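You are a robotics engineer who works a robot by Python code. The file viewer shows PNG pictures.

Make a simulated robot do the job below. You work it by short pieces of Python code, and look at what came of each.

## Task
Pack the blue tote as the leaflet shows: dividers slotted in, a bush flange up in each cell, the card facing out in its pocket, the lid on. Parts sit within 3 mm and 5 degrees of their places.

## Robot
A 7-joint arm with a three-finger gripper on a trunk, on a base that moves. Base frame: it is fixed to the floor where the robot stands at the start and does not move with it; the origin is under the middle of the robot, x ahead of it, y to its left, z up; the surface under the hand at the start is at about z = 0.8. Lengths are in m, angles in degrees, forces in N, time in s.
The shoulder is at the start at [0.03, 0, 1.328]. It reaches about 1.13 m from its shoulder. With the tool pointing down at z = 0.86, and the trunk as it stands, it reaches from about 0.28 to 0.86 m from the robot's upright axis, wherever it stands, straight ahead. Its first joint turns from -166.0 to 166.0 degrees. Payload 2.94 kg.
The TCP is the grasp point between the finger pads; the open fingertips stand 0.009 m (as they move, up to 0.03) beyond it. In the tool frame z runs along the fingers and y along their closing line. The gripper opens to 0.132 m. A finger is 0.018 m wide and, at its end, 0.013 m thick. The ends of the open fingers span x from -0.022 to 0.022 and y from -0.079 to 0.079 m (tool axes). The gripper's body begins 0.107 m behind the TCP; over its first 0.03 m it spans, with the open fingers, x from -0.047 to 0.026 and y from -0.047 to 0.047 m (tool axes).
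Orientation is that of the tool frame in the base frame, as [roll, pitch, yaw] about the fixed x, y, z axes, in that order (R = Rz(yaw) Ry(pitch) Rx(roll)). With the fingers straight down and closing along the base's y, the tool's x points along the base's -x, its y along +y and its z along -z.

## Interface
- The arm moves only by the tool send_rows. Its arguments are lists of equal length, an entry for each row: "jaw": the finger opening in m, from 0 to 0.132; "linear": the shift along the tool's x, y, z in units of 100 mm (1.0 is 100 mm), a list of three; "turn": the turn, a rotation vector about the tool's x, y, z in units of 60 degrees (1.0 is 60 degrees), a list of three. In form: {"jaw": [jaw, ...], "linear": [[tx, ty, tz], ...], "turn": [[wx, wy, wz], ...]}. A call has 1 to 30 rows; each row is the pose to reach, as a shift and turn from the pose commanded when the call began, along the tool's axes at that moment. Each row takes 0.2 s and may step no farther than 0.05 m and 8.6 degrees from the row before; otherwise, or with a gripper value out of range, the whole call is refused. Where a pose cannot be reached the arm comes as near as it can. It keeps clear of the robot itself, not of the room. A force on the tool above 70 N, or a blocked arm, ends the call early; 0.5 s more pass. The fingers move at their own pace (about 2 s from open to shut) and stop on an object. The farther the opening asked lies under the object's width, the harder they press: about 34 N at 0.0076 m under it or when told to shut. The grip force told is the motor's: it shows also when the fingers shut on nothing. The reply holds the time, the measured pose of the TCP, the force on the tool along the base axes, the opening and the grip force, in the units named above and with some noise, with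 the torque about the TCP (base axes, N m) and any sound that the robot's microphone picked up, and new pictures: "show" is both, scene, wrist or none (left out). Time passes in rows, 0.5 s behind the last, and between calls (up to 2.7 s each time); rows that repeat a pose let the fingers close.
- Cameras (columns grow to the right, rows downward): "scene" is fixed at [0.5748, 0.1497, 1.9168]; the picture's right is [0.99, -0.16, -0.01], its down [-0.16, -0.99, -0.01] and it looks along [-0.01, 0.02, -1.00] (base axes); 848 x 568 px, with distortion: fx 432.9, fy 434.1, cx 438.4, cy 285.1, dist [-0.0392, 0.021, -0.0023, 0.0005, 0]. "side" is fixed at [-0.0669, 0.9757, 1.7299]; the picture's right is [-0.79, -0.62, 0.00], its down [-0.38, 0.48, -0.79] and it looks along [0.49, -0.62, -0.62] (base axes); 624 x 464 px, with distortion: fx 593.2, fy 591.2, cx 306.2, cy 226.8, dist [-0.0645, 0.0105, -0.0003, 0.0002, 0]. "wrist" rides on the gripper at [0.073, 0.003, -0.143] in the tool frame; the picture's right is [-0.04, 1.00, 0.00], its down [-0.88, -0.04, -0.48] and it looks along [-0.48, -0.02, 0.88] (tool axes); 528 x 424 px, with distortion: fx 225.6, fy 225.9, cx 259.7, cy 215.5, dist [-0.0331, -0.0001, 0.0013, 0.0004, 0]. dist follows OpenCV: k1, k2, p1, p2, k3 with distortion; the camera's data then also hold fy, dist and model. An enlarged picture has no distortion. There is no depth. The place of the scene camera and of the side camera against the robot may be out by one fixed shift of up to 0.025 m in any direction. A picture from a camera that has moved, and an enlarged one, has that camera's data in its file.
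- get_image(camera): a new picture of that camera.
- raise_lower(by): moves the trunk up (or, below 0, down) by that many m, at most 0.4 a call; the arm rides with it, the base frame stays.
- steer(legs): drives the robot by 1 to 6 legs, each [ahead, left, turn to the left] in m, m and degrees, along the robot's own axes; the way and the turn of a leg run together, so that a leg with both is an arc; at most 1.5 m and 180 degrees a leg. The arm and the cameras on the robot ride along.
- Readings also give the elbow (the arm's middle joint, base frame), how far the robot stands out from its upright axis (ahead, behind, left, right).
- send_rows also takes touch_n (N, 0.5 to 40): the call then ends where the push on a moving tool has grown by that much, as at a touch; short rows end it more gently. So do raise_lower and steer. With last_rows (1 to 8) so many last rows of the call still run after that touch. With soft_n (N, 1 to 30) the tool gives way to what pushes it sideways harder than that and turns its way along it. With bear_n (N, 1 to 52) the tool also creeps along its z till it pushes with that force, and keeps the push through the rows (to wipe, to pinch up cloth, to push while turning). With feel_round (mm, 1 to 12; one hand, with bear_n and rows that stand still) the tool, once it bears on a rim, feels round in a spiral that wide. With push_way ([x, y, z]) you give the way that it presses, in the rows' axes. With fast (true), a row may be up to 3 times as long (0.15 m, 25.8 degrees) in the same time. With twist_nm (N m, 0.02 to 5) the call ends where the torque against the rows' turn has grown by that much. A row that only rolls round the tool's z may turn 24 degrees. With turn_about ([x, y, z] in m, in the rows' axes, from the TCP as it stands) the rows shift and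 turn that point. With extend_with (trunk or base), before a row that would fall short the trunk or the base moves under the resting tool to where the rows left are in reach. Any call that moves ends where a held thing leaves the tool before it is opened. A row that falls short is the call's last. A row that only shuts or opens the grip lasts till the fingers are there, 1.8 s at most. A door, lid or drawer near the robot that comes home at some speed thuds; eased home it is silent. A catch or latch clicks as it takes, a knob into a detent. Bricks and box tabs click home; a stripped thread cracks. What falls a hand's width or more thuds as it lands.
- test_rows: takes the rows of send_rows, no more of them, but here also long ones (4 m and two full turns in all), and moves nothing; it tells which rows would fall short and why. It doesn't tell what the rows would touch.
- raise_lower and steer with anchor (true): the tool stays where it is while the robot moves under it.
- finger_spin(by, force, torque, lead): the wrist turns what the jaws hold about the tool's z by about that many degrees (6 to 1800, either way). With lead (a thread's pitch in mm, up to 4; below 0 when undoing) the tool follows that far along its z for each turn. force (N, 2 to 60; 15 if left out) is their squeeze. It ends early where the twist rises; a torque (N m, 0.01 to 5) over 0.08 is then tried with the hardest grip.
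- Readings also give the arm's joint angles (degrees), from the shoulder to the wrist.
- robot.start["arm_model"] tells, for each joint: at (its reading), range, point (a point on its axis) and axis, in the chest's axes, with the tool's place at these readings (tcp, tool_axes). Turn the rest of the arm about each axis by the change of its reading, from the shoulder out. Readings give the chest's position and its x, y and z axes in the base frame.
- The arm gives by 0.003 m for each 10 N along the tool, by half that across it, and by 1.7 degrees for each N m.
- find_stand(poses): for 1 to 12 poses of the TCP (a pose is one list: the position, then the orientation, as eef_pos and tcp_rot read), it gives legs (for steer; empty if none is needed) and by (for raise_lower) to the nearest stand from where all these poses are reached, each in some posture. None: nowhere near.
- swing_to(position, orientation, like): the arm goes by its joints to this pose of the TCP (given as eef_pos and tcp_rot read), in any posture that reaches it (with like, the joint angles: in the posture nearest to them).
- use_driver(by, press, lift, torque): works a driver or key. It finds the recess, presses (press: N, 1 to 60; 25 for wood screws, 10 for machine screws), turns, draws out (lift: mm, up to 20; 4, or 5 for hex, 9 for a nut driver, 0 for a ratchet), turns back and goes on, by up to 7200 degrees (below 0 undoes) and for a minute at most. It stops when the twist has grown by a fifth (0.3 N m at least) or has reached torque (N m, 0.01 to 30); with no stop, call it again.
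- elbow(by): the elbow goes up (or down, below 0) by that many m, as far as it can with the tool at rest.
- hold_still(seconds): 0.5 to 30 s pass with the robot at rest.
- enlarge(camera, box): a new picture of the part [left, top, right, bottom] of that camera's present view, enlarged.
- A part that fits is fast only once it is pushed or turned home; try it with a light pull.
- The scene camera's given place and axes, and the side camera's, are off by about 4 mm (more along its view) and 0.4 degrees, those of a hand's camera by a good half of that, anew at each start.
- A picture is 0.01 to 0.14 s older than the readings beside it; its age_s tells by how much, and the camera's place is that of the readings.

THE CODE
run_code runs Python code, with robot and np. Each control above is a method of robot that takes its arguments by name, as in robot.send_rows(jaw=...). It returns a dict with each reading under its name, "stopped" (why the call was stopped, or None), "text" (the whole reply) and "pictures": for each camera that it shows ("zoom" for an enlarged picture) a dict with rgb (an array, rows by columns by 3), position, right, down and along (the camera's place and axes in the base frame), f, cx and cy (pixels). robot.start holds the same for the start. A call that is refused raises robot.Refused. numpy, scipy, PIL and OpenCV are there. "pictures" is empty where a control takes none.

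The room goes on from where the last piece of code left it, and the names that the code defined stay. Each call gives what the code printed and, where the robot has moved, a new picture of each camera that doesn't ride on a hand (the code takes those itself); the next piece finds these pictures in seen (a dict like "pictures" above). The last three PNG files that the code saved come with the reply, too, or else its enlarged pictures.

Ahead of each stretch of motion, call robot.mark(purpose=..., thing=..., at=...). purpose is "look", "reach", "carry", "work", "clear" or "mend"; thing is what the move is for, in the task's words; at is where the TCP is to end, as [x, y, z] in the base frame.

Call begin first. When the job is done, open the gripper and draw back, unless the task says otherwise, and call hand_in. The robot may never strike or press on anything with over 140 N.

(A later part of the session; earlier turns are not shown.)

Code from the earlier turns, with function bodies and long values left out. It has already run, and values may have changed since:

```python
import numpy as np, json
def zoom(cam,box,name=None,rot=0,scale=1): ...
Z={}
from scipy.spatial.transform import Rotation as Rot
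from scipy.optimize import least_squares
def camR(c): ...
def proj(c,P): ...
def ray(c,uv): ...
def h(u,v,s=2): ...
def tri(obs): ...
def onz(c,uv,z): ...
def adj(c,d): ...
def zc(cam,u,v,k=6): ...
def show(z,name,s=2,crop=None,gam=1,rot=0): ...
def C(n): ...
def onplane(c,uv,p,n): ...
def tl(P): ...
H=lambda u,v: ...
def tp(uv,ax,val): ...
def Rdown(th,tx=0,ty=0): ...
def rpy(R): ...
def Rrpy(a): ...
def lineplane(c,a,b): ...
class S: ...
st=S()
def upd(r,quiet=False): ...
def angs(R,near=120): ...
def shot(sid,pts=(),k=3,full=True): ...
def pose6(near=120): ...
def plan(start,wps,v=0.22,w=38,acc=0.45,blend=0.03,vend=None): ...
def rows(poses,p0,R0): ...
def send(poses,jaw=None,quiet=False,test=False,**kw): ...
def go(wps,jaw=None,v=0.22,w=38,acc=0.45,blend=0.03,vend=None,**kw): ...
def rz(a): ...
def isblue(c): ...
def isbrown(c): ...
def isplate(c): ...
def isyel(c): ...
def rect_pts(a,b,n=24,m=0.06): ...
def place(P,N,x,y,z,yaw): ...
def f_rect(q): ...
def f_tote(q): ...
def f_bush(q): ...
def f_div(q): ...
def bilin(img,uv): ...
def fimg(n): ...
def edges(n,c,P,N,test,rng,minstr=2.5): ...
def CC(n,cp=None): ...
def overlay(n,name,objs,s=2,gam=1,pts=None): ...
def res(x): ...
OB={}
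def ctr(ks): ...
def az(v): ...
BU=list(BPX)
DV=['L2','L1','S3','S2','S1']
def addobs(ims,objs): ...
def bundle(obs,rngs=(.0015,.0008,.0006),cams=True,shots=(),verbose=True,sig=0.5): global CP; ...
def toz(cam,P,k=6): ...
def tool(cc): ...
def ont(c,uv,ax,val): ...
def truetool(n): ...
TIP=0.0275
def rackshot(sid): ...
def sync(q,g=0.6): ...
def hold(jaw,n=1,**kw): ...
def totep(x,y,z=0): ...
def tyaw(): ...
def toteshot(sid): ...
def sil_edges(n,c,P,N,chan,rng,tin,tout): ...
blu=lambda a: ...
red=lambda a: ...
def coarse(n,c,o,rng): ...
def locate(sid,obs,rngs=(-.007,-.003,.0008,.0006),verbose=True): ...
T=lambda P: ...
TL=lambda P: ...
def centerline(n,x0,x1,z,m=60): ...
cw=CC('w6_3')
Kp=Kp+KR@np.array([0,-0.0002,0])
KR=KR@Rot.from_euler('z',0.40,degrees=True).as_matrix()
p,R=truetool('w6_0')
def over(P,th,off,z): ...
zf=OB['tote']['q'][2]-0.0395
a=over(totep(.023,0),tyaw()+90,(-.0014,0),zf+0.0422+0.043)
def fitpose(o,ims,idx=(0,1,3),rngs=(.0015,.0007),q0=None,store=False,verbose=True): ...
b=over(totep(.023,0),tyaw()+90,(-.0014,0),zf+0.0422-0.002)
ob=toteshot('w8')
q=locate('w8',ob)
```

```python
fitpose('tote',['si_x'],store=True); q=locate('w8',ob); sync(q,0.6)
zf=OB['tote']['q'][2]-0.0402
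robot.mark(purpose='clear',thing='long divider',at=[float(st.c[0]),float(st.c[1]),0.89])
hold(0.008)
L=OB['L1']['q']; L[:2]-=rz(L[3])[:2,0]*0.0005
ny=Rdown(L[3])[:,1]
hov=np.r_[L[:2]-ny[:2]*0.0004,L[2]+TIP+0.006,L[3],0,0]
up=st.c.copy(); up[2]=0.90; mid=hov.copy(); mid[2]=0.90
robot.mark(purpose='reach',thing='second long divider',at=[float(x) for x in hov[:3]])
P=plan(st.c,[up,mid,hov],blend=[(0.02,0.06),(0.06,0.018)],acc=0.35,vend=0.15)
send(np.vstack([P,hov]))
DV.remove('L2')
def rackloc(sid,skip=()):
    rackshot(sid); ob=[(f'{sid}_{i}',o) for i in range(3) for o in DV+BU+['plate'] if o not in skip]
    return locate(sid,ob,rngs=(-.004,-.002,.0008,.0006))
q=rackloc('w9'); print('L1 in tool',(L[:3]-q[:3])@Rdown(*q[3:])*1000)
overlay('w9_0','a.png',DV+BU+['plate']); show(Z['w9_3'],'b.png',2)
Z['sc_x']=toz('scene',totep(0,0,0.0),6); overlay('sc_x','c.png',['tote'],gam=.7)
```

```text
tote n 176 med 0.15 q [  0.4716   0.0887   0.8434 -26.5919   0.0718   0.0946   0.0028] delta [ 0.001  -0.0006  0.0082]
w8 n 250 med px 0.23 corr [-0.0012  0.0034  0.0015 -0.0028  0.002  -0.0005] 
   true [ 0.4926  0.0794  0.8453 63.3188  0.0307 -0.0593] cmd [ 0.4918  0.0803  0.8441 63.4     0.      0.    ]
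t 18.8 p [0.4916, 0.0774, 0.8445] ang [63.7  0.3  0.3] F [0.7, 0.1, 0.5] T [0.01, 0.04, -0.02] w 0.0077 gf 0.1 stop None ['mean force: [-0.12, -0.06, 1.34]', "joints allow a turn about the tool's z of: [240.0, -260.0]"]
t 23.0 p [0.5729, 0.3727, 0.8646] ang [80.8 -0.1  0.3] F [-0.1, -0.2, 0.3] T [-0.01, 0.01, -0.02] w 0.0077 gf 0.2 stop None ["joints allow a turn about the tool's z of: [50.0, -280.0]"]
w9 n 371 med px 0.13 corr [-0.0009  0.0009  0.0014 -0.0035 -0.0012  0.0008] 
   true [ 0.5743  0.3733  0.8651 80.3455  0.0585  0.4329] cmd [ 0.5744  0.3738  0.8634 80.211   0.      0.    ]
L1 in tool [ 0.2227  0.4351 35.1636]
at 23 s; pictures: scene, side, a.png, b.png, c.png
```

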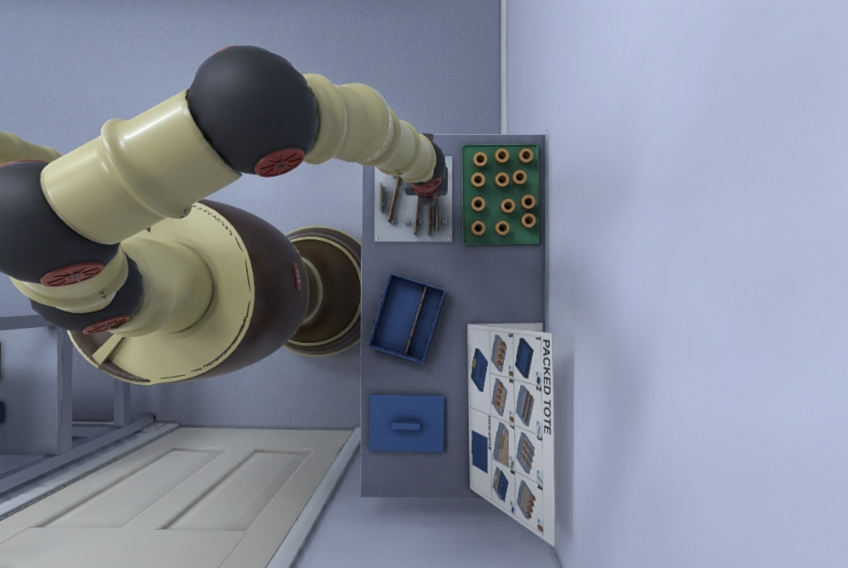

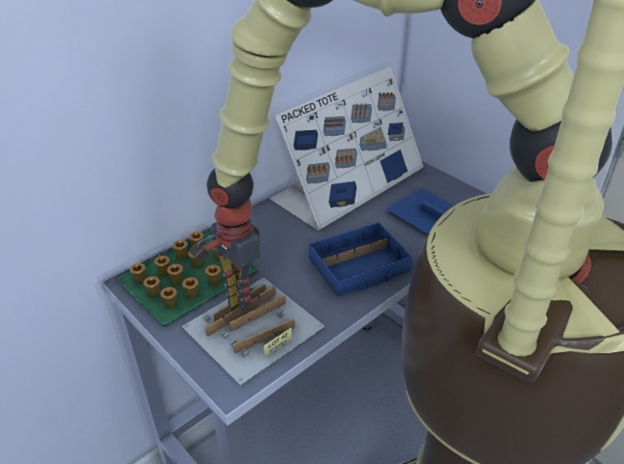

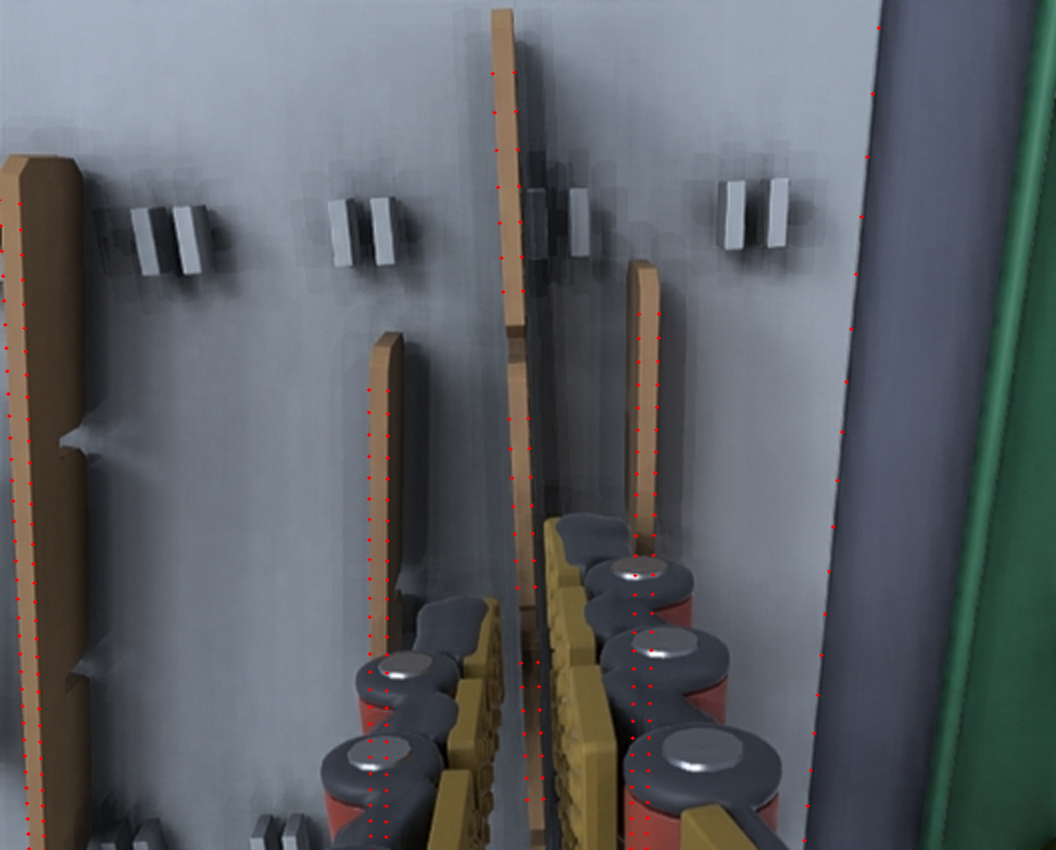

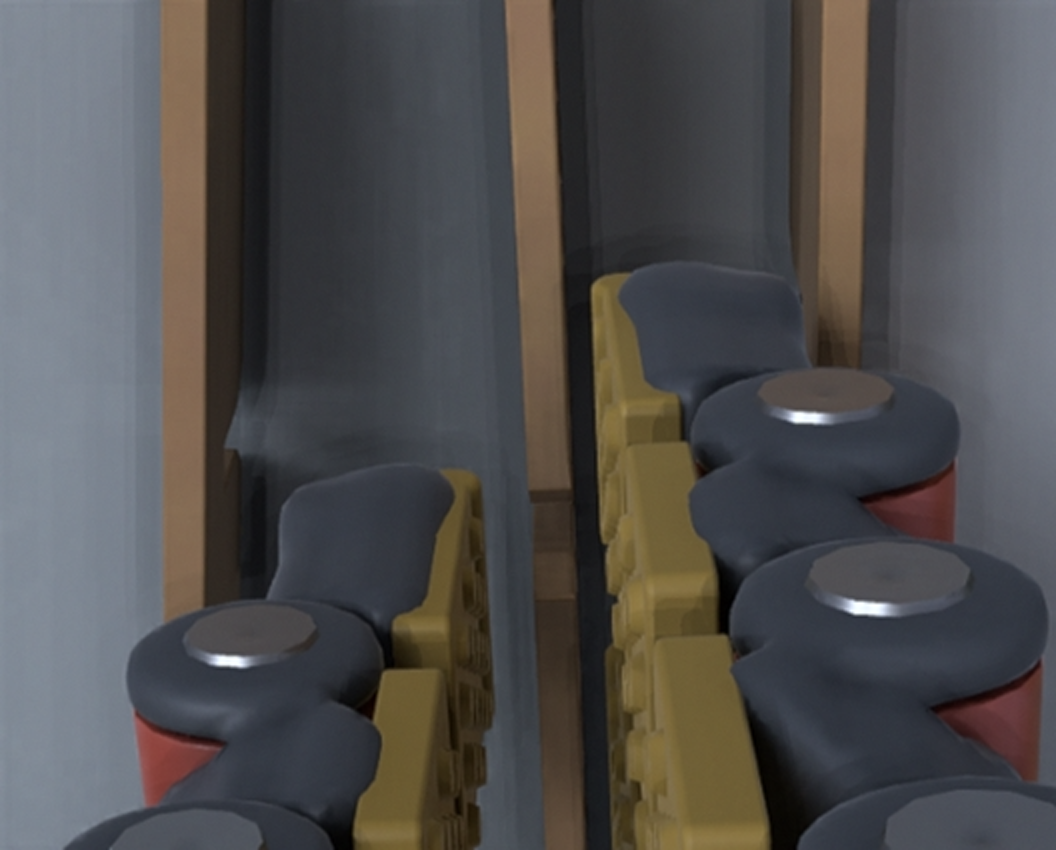

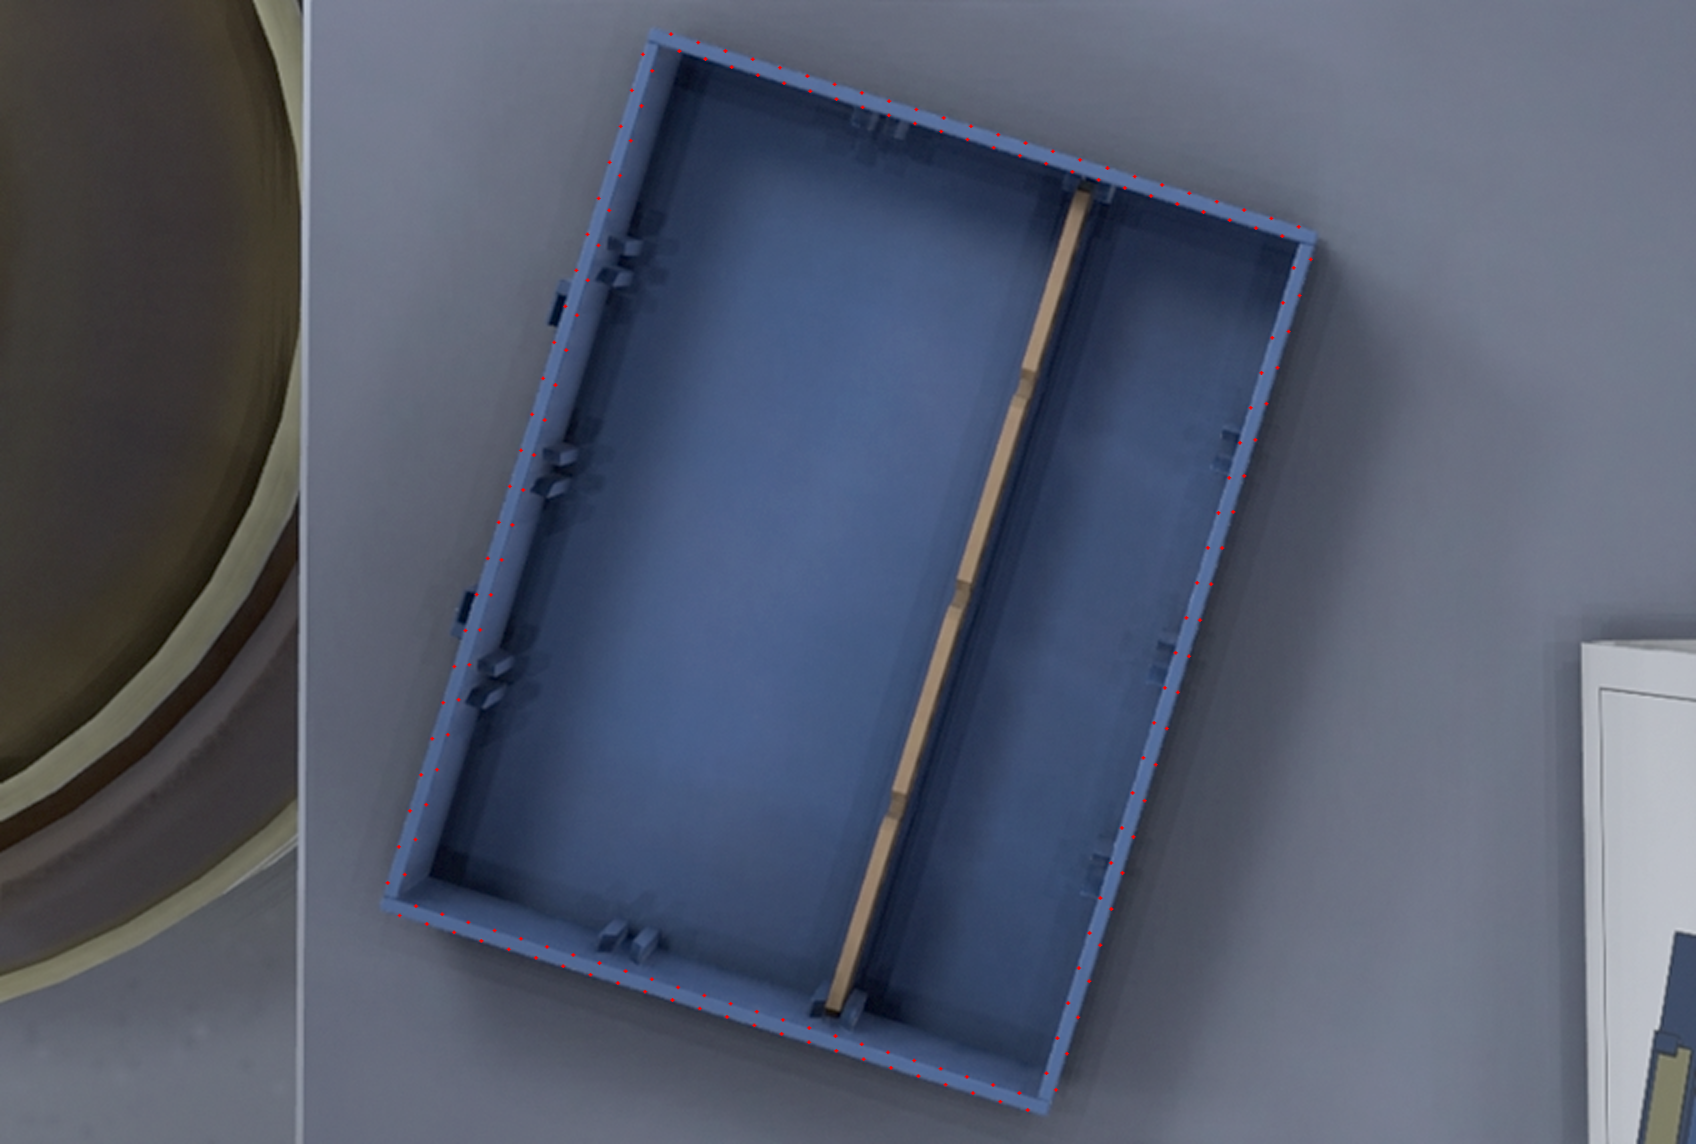

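```python
Z['si_x']=toz('side',totep(0,0,0.0),5); fitpose('tote',['sc_x','si_x'],store=True)
def send(poses,jaw=None,quiet=False,test=False,**kw):
    n=len(poses); J=[st.jaw]*n if jaw is None else (list(jaw) if np.ndim(jaw) else [jaw]*n)
    if test:
        lin,tur=rows(poses[:30],st.c[:3],Rdown(*st.c[3:])); return robot.test_rows(jaw=[float(j) for j in J[:30]],linear=lin,turn=tur)['text']
    for i in range(0,n,30):
        lin,tur=rows(poses[i:i+30],st.c[:3],Rdown(*st.c[3:])); before=pose6(st.c[3])
        r=robot.send_rows(jaw=[float(j) for j in J[i:i+30]],linear=lin,turn=tur,show='none',**kw); upd(r,quiet)
        st.jaw=J[min(i+29,n-1)]
        if r['stopped']: st.c=st.c+(pose6(st.c[3])-before); break
        st.c=np.array(poses[min(i+29,n-1)])
    return r
sync(q,0.6)
tgt=np.r_[L[:2]-ny[:2]*0.0006,L[2]+TIP-0.0125,L[3],0,0]
robot.mark(purpose='reach',thing='second long divider',at=[float(x) for x in tgt[:3]])
r=go([tgt],v=0.024,w=10,acc=0.1,touch_n=5)
q=rackloc('w10'); d=(L[:3]-q[:3])@Rdown(*q[3:])*1000; print('L1 in tool',d)
if not r['stopped'] and abs(d[1])<1.5:
    sync(q,0.6); hold(0.0)
    q=rackloc('w11',skip=['L1']); print('L1 in tool',(L[:3]-q[:3])@Rdown(*q[3:])*1000); overlay('w11_0','a.png',DV)
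else: overlay('w10_0','a.png',DV)
```

```text
tote n 384 med 0.19 q [  0.4714   0.0888   0.8434 -26.6135   0.0718   0.0946   0.0028] delta [-0.0002  0.0001 -0.0216]
t 24.6 p [0.5729, 0.3737, 0.8444] ang [80.7 -0.2 -0.1] F [-0.2, 0.2, 0.2] T [0.02, 0.01, -0.01] w 0.0077 gf 0.1 stop None ["joints allow a turn about the tool's z of: [50.0, -290.0]"]
w10 n 226 med px 0.13 corr [ 0.0002  0.0013  0.0004 -0.0014  0.0005  0.0017] 
   true [ 0.5751  0.3731  0.8449 80.3282 -0.0835 -0.0386] cmd [ 0.5742  0.3739  0.8449 80.211   0.      0.    ]
L1 in tool [ 0.5598 -0.4801 14.956 ]
t 25.8 p [0.5727, 0.3737, 0.8446] ang [80.7 -0.2 -0.1] F [0.7, -0.3, 1.7] T [0.0, 0.02, 0.01] w 0.0028 gf 30.6 stop None ['mean force: [0.03, -0.22, 0.62]', "joints allow a turn about the tool's z of: [50.0, -290.0]"]
w11 n 226 med px 0.13 corr [ 0.0003  0.0012  0.0005 -0.0013  0.0006  0.0017] 
   true [ 0.575   0.3731  0.8451 80.3049 -0.0466 -0.0822] cmd [ 0.5748  0.3734  0.8449 80.2813 -0.0501 -0.0232]
L1 in tool [ 0.6653 -0.3373 15.2101]
at 26 s; pictures: scene, side, a.png
```

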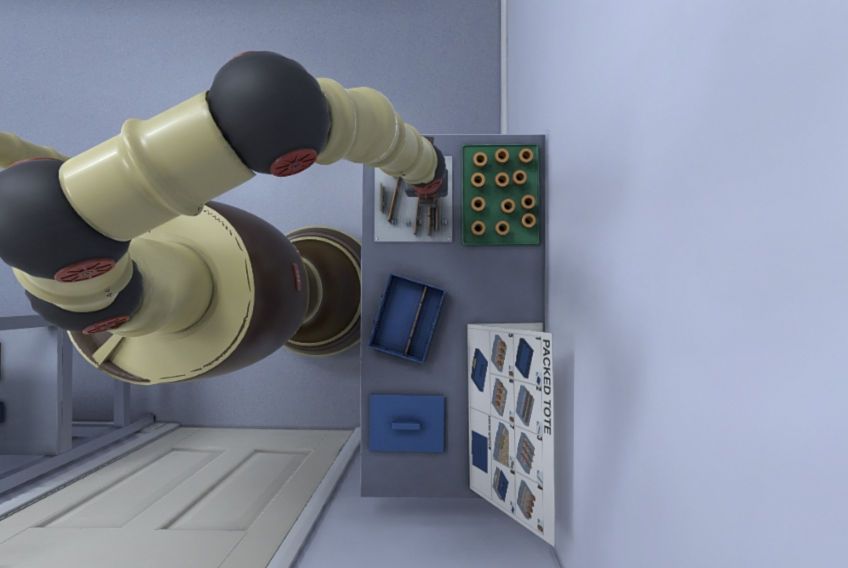

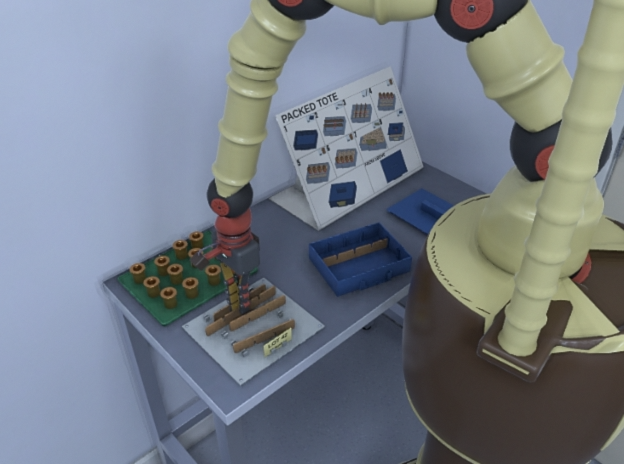

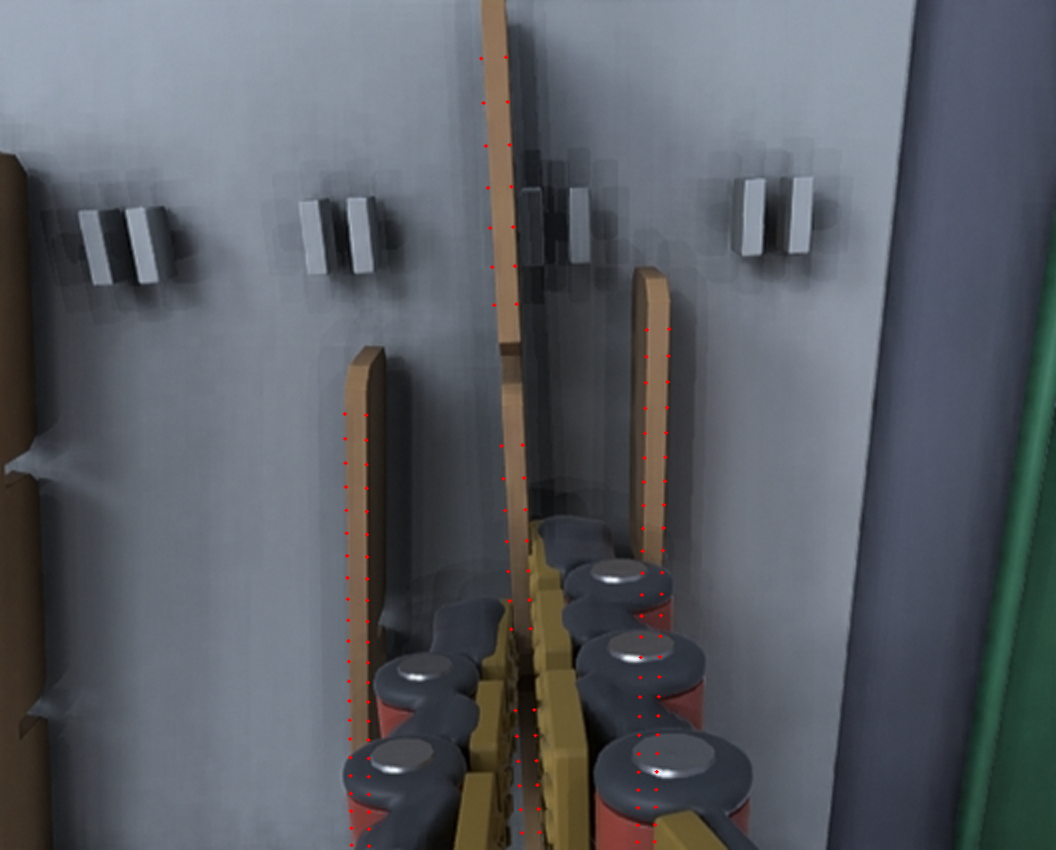

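```python
sync(q,0.6); DV.remove('L1')
HD=dict(z=0.0152,x=0.0006)
hov=over(totep(-.023,0),tyaw()+90,(HD['x'],0),OB['tote']['q'][2]+0.005+HD['z']+0.0265)
up=st.c.copy(); up[2]=0.905; mid=hov.copy(); mid[2]=0.912
robot.mark(purpose='carry',thing='second long divider',at=[float(x) for x in hov[:3]])
P=plan(st.c,[up,mid,hov],blend=[(0.024,0.06),(0.06,0.02)],acc=0.3,vend=0.15)
send(np.vstack([P,hov]))
ob=toteshot('w12'); q=locate('w12',ob); print(TL(q[:3]))
def held(sid,z,half):
    """held divider in the tool frame: near end of its top flat, far end, side offset and yaw"""
    out={}
    Z[f'{sid}_far']=zc('wrist',264,245,5); Z[f'{sid}_near']=zc('wrist',254,110 if half<80 else 85,4)
    for nm,n,x0,x1 in(('near',f'{sid}_near',half-8,half+9),('far',f'{sid}_far',-half+8,-half-8)):
        p,R=truetool(n); xs=np.linspace(x0,x1,171); c=CC(n)
        col=np.mean([bilin(fimg(n),proj(c,p+np.c_[xs,0*xs+dy,0*xs+z]/1000@R.T)) for dy in(-.5,0,.5)],0)
        rb=col[:,0]-col[:,2]; g=rb[:-4]-rb[4:]; out[nm]=round(float(xs[2:-2][np.argmax(g)]),2)
        xa=np.linspace(x0-np.sign(x0)*15,x0,6); ys=np.linspace(-4,4,161); yc=[]
        for x in xa:
            col=bilin(fimg(n),proj(c,p+np.c_[0*ys+x,ys,0*ys+z]/1000@R.T)); rb=col[:,0]-col[:,2]; g=rb[4:]-rb[:-4]
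            yc.append((ys[2:-2][np.argmax(g)]+ys[2:-2][np.argmin(g)])/2)
        out['y_'+nm]=round(float(np.median(yc)),2)
    return out
print(held('w12',15.2,88.5))
show(Z['w12_near'],'a.png',2,gam=.7); overlay('w12_0','b.png',['tote'])
```

```text
t 29.8 p [0.45, 0.0952, 0.8918] ang [64.  -0.2  0.3] F [0.3, -0.2, 0.6] T [-0.01, 0.0, -0.01] w 0.0028 gf 30.7 stop None ["joints allow a turn about the tool's z of: [230.0, -270.0]"]
w12 n 300 med px 0.18 corr [-0.0013  0.0022 -0.0003  0.0006  0.0026  0.0005] 
   true [ 0.4512  0.0978  0.8901 63.6342  0.0886  0.3071] cmd [ 0.4506  0.0985  0.8901 63.3865  0.      0.    ]
[-22.1576  -1.0275  46.7273]
{'near': 90.8, 'y_near': 0.08, 'far': -88.41, 'y_far': 0.13}
at 30 s; pictures: scene, side, a.png, b.png
```

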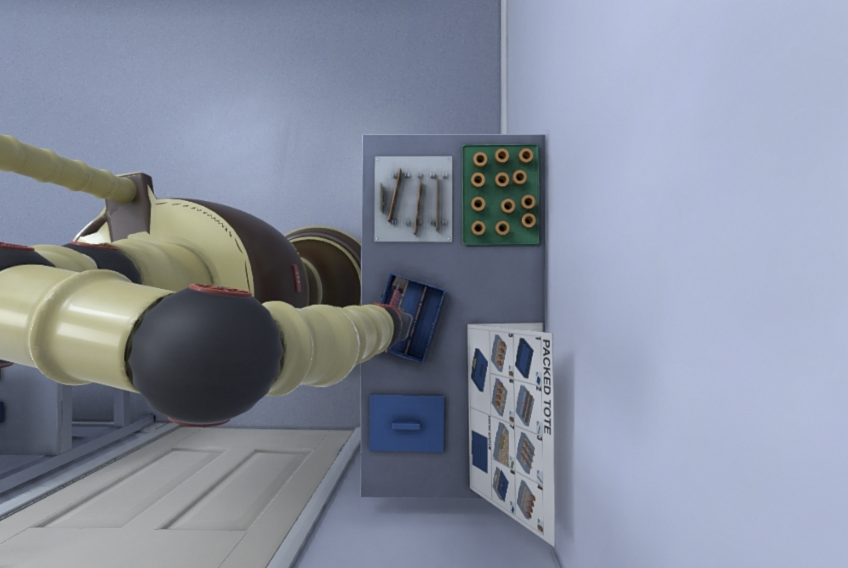

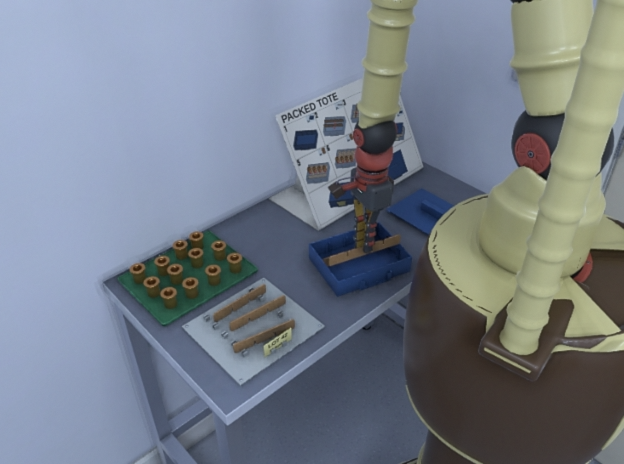

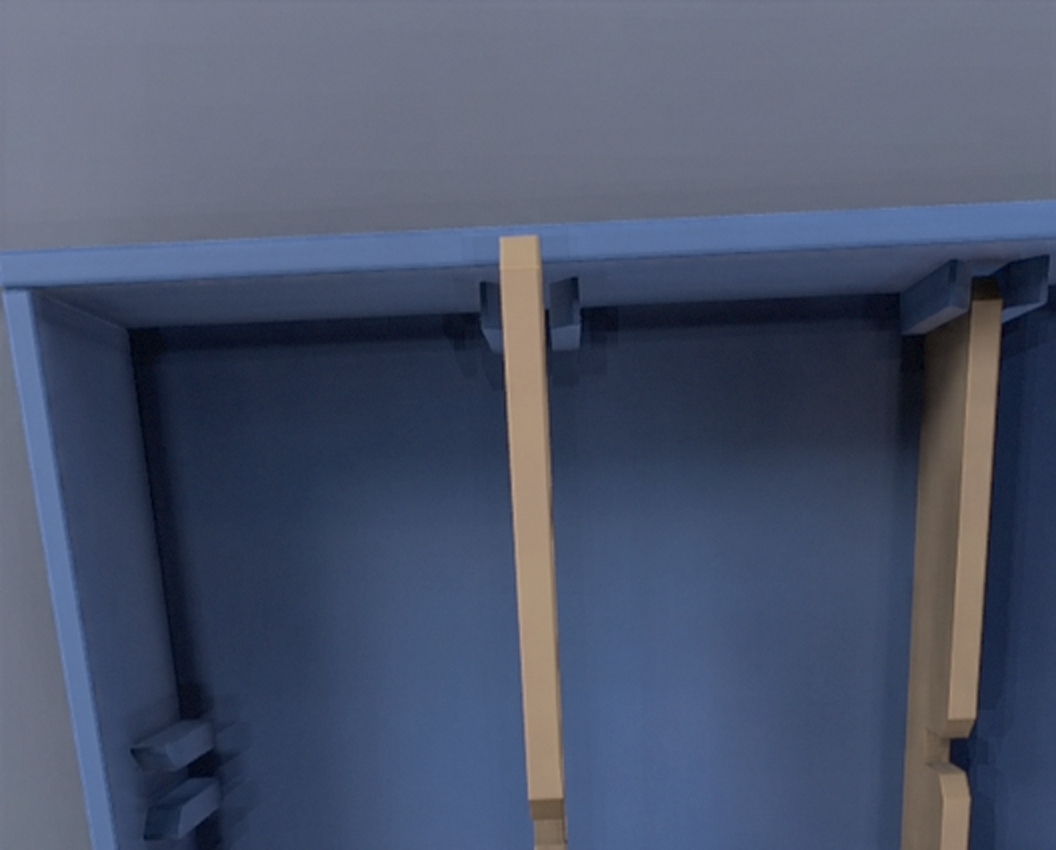

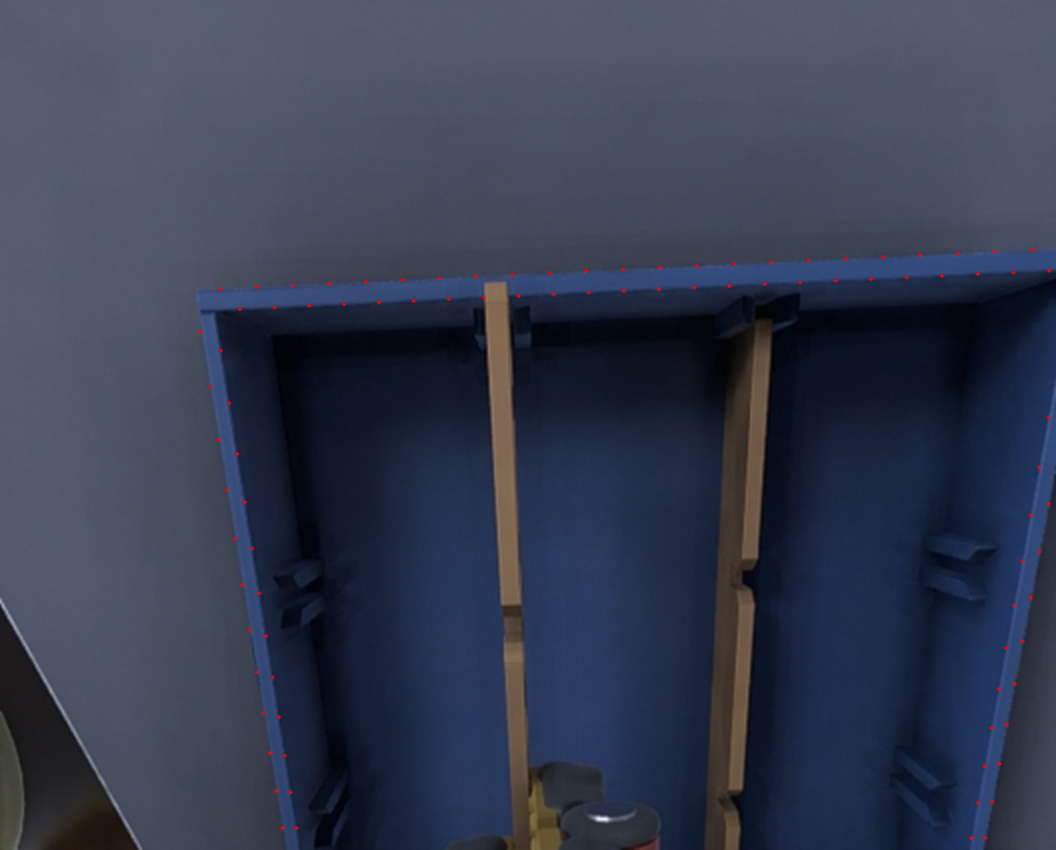

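```python
sync(q,0.8)
def radial(p): d=np.r_[np.array(p[:2])-[0.055,0.221],0]; return d/np.linalg.norm(d)
b=over(totep(-.023,0),tyaw()+90,(0.0001,0.0001),zf+HD['z']+0.0265-0.0015); b[:3]-=radial(b)*0.0004
a=b.copy(); a[2]=st.c[2]-0.004
robot.mark(purpose='carry',thing='second long divider',at=[float(x) for x in b[:3]])
r=go([a,b],v=0.024,w=10,acc=0.1,blend=0.002,touch_n=8)
ob=toteshot('w13'); q=locate('w13',ob); print(TL(q[:3]))
show(Z['w13_4'],'b.png',2,gam=.7); Z['si_x']=toz('side',totep(0,0,0.0),5); overlay('si_x','c.png',['tote'],gam=.7); fitpose('tote',['si_x'])
```

```text
t 32.7 p [0.4493, 0.0977, 0.846] ang [63.4 -0.1 -0.2] F [1.8, 0.5, 1.3] T [-0.08, 0.02, 0.03] w 0.0028 gf 31.2 stop stopped in row 11: the force on the tool changed by as much as was asked; the commanded pose now lies on the row's line, as far along as the tool got ["joints allow a turn about the tool's z of: [230.0, -360.0]", "stopped in row 11: the force on the tool changed by as much as was asked; the commanded pose now lies on the row's line, as far along as the tool got"]
w13 n 256 med px 0.22 corr [-0.0006  0.0012  0.0004  0.0009  0.004   0.0042] 
   true [ 0.4514  0.099   0.8451 63.4369  0.2244 -0.3005] cmd [ 0.4504  0.1004  0.8443 62.9847  0.1709 -0.2543]
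[-22.4888   0.1702   1.6764]
tote n 172 med 0.17 q [  0.4708   0.0896   0.8434 -26.8114   0.0718   0.0946   0.0028] delta [-0.0006  0.0008 -0.1979]
at 33 s; pictures: scene, side, b.png, c.png
```

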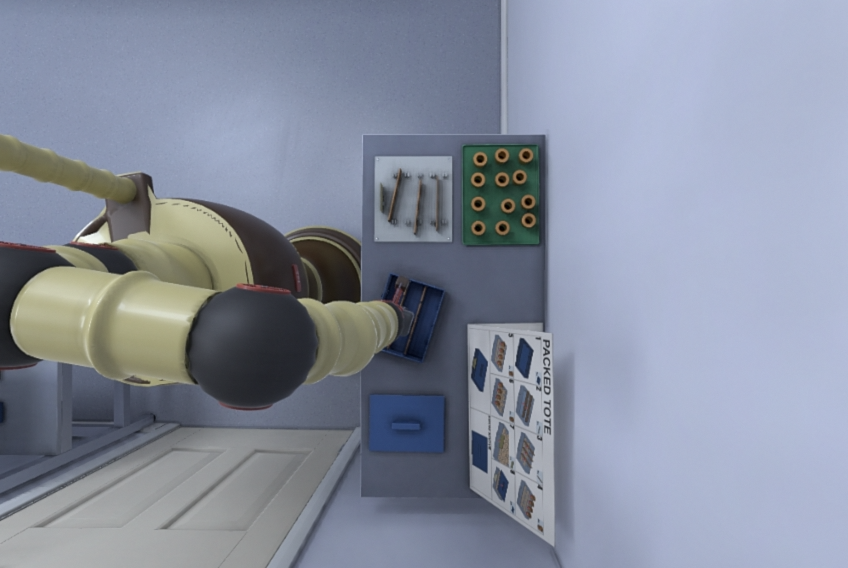

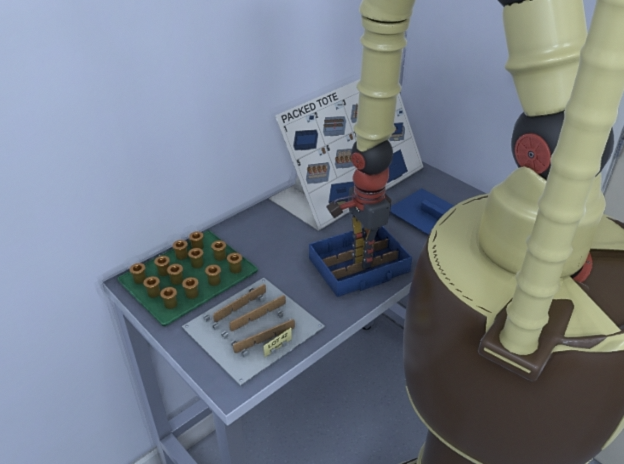

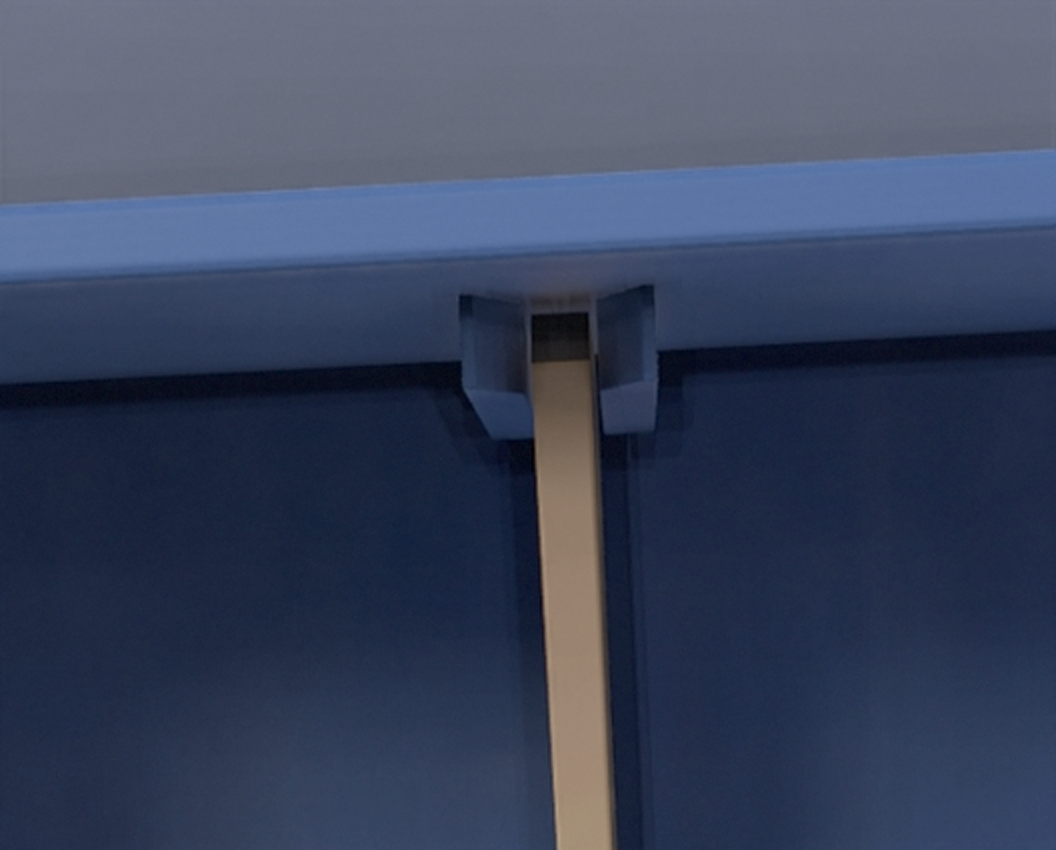

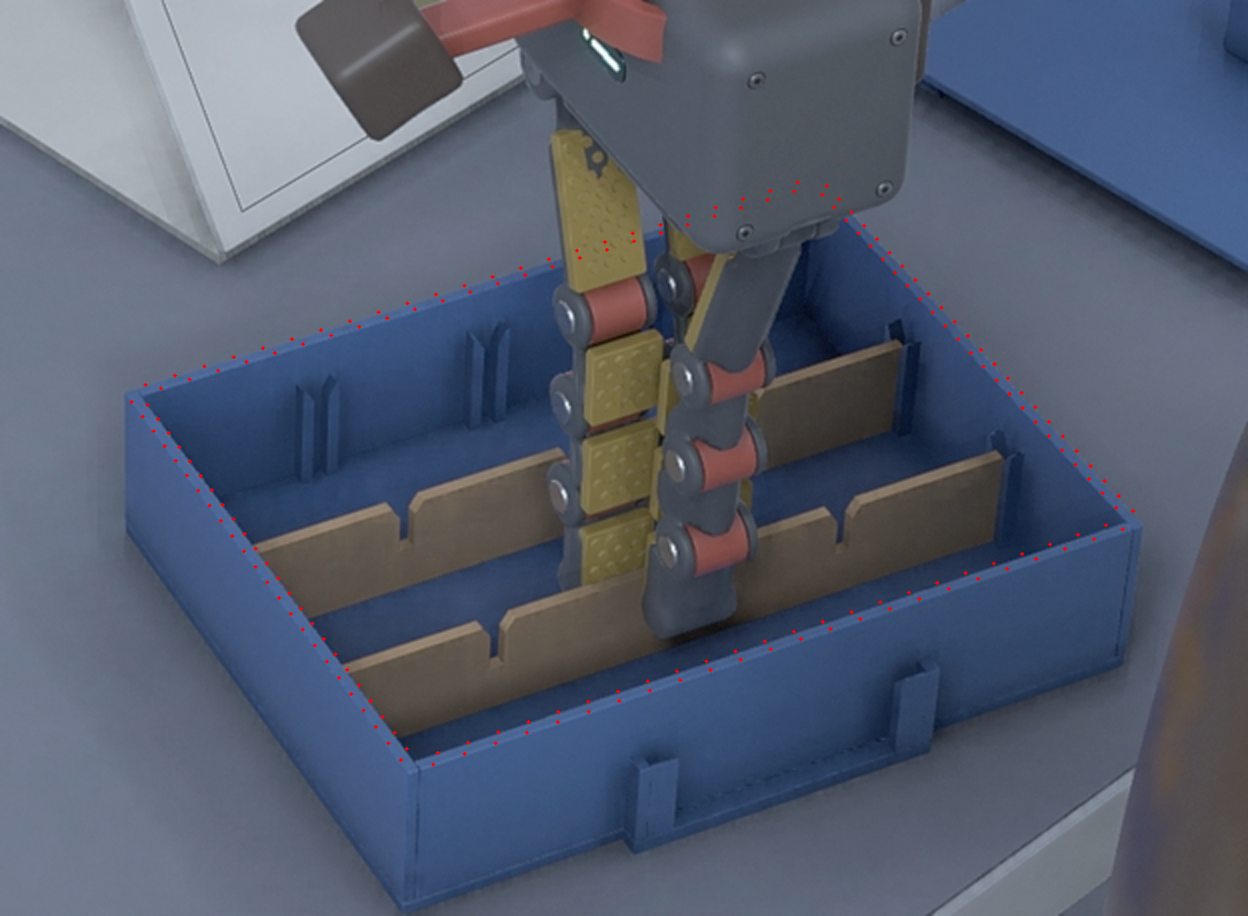

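```python
fitpose('tote',['si_x'],store=True); q=locate('w13',ob); sync(q,0.8)
for k in DV: OB[k]['q'][:2]-=rz(OB[k]['q'][3])[:2,0]*0.0008
def pick_short(k,sid):
    L=OB[k]['q']; tgt=np.r_[L[:2],L[2]+TIP-0.0075,L[3],0,0]
    up=st.c.copy(); up[2]=0.895; mid=tgt.copy(); mid[2]=0.895
    robot.mark(purpose='reach',thing='short divider',at=[float(x) for x in tgt[:3]])
    P=plan(st.c,[up,mid,tgt],blend=[(0.018,0.06),(0.06,0.025)],acc=0.35,vend=0.12,w=41)
    send(np.vstack([P,tgt]))
    q=rackloc(sid); d=(L[:3]-q[:3])@Rdown(*q[3:])*1000; print(k,'in tool',d)
    return q,d
robot.mark(purpose='clear',thing='second long divider',at=[float(st.c[0]),float(st.c[1]),0.89])
hold(0.014)
q,d=pick_short('S3','w14')
overlay('w14_0','a.png',DV+['plate']); show(Z['w14_3'],'b.png',2)
Z['sc_x']=toz('scene',totep(0,0,0.0),6); Z['si_x']=toz('side',totep(0,0,0.0),5); fitpose('tote',['sc_x','si_x'],store=True); overlay('sc_x','c.png',['tote'],gam=.7)
```

```text
tote n 172 med 0.17 q [  0.4708   0.0896   0.8434 -26.8114   0.0718   0.0946   0.0028] delta [-0.0006  0.0008 -0.1979]
w13 n 256 med px 0.22 corr [-0.001   0.0019  0.0005  0.0011  0.0042  0.0008] 
   true [ 0.4508  0.0999  0.8451 63.2416  0.2365 -0.2969] cmd [ 0.4504  0.1004  0.8443 62.9847  0.1709 -0.2543]
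t 33.7 p [0.4473, 0.0975, 0.8445] ang [63.5  0.  -0.4] F [0.2, 1.1, -0.7] T [0.0, 0.02, 0.01] w 0.0142 gf 0.1 stop None ['mean force: [0.08, 0.14, 0.24]', "joints allow a turn about the tool's z of: [230.0, -360.0]"]
t 37.7 p [0.5903, 0.3599, 0.8507] ang [79.9 -0.5  0. ] F [-0.7, 0.9, -0.2] T [0.0, 0.0, 0.03] w 0.0142 gf 0.1 stop None ["joints allow a turn about the tool's z of: [50.0, -280.0]"]
w14 n 327 med px 0.12 corr [-0.0003  0.0005  0.0012 -0.0007  0.0022 -0.    ] 
   true [ 0.592   0.3593  0.8511 79.5367 -0.3743  0.0254] cmd [ 0.5926  0.3589  0.8499 79.6477  0.      0.    ]
S3 in tool [-0.281   0.531  21.1452]
tote n 384 med 0.18 q [  0.4706   0.0897   0.8434 -26.8403   0.0718   0.0946   0.0028] delta [-0.0001  0.0001 -0.0289]
at 38 s; pictures: scene, side, a.png, b.png, c.png
```

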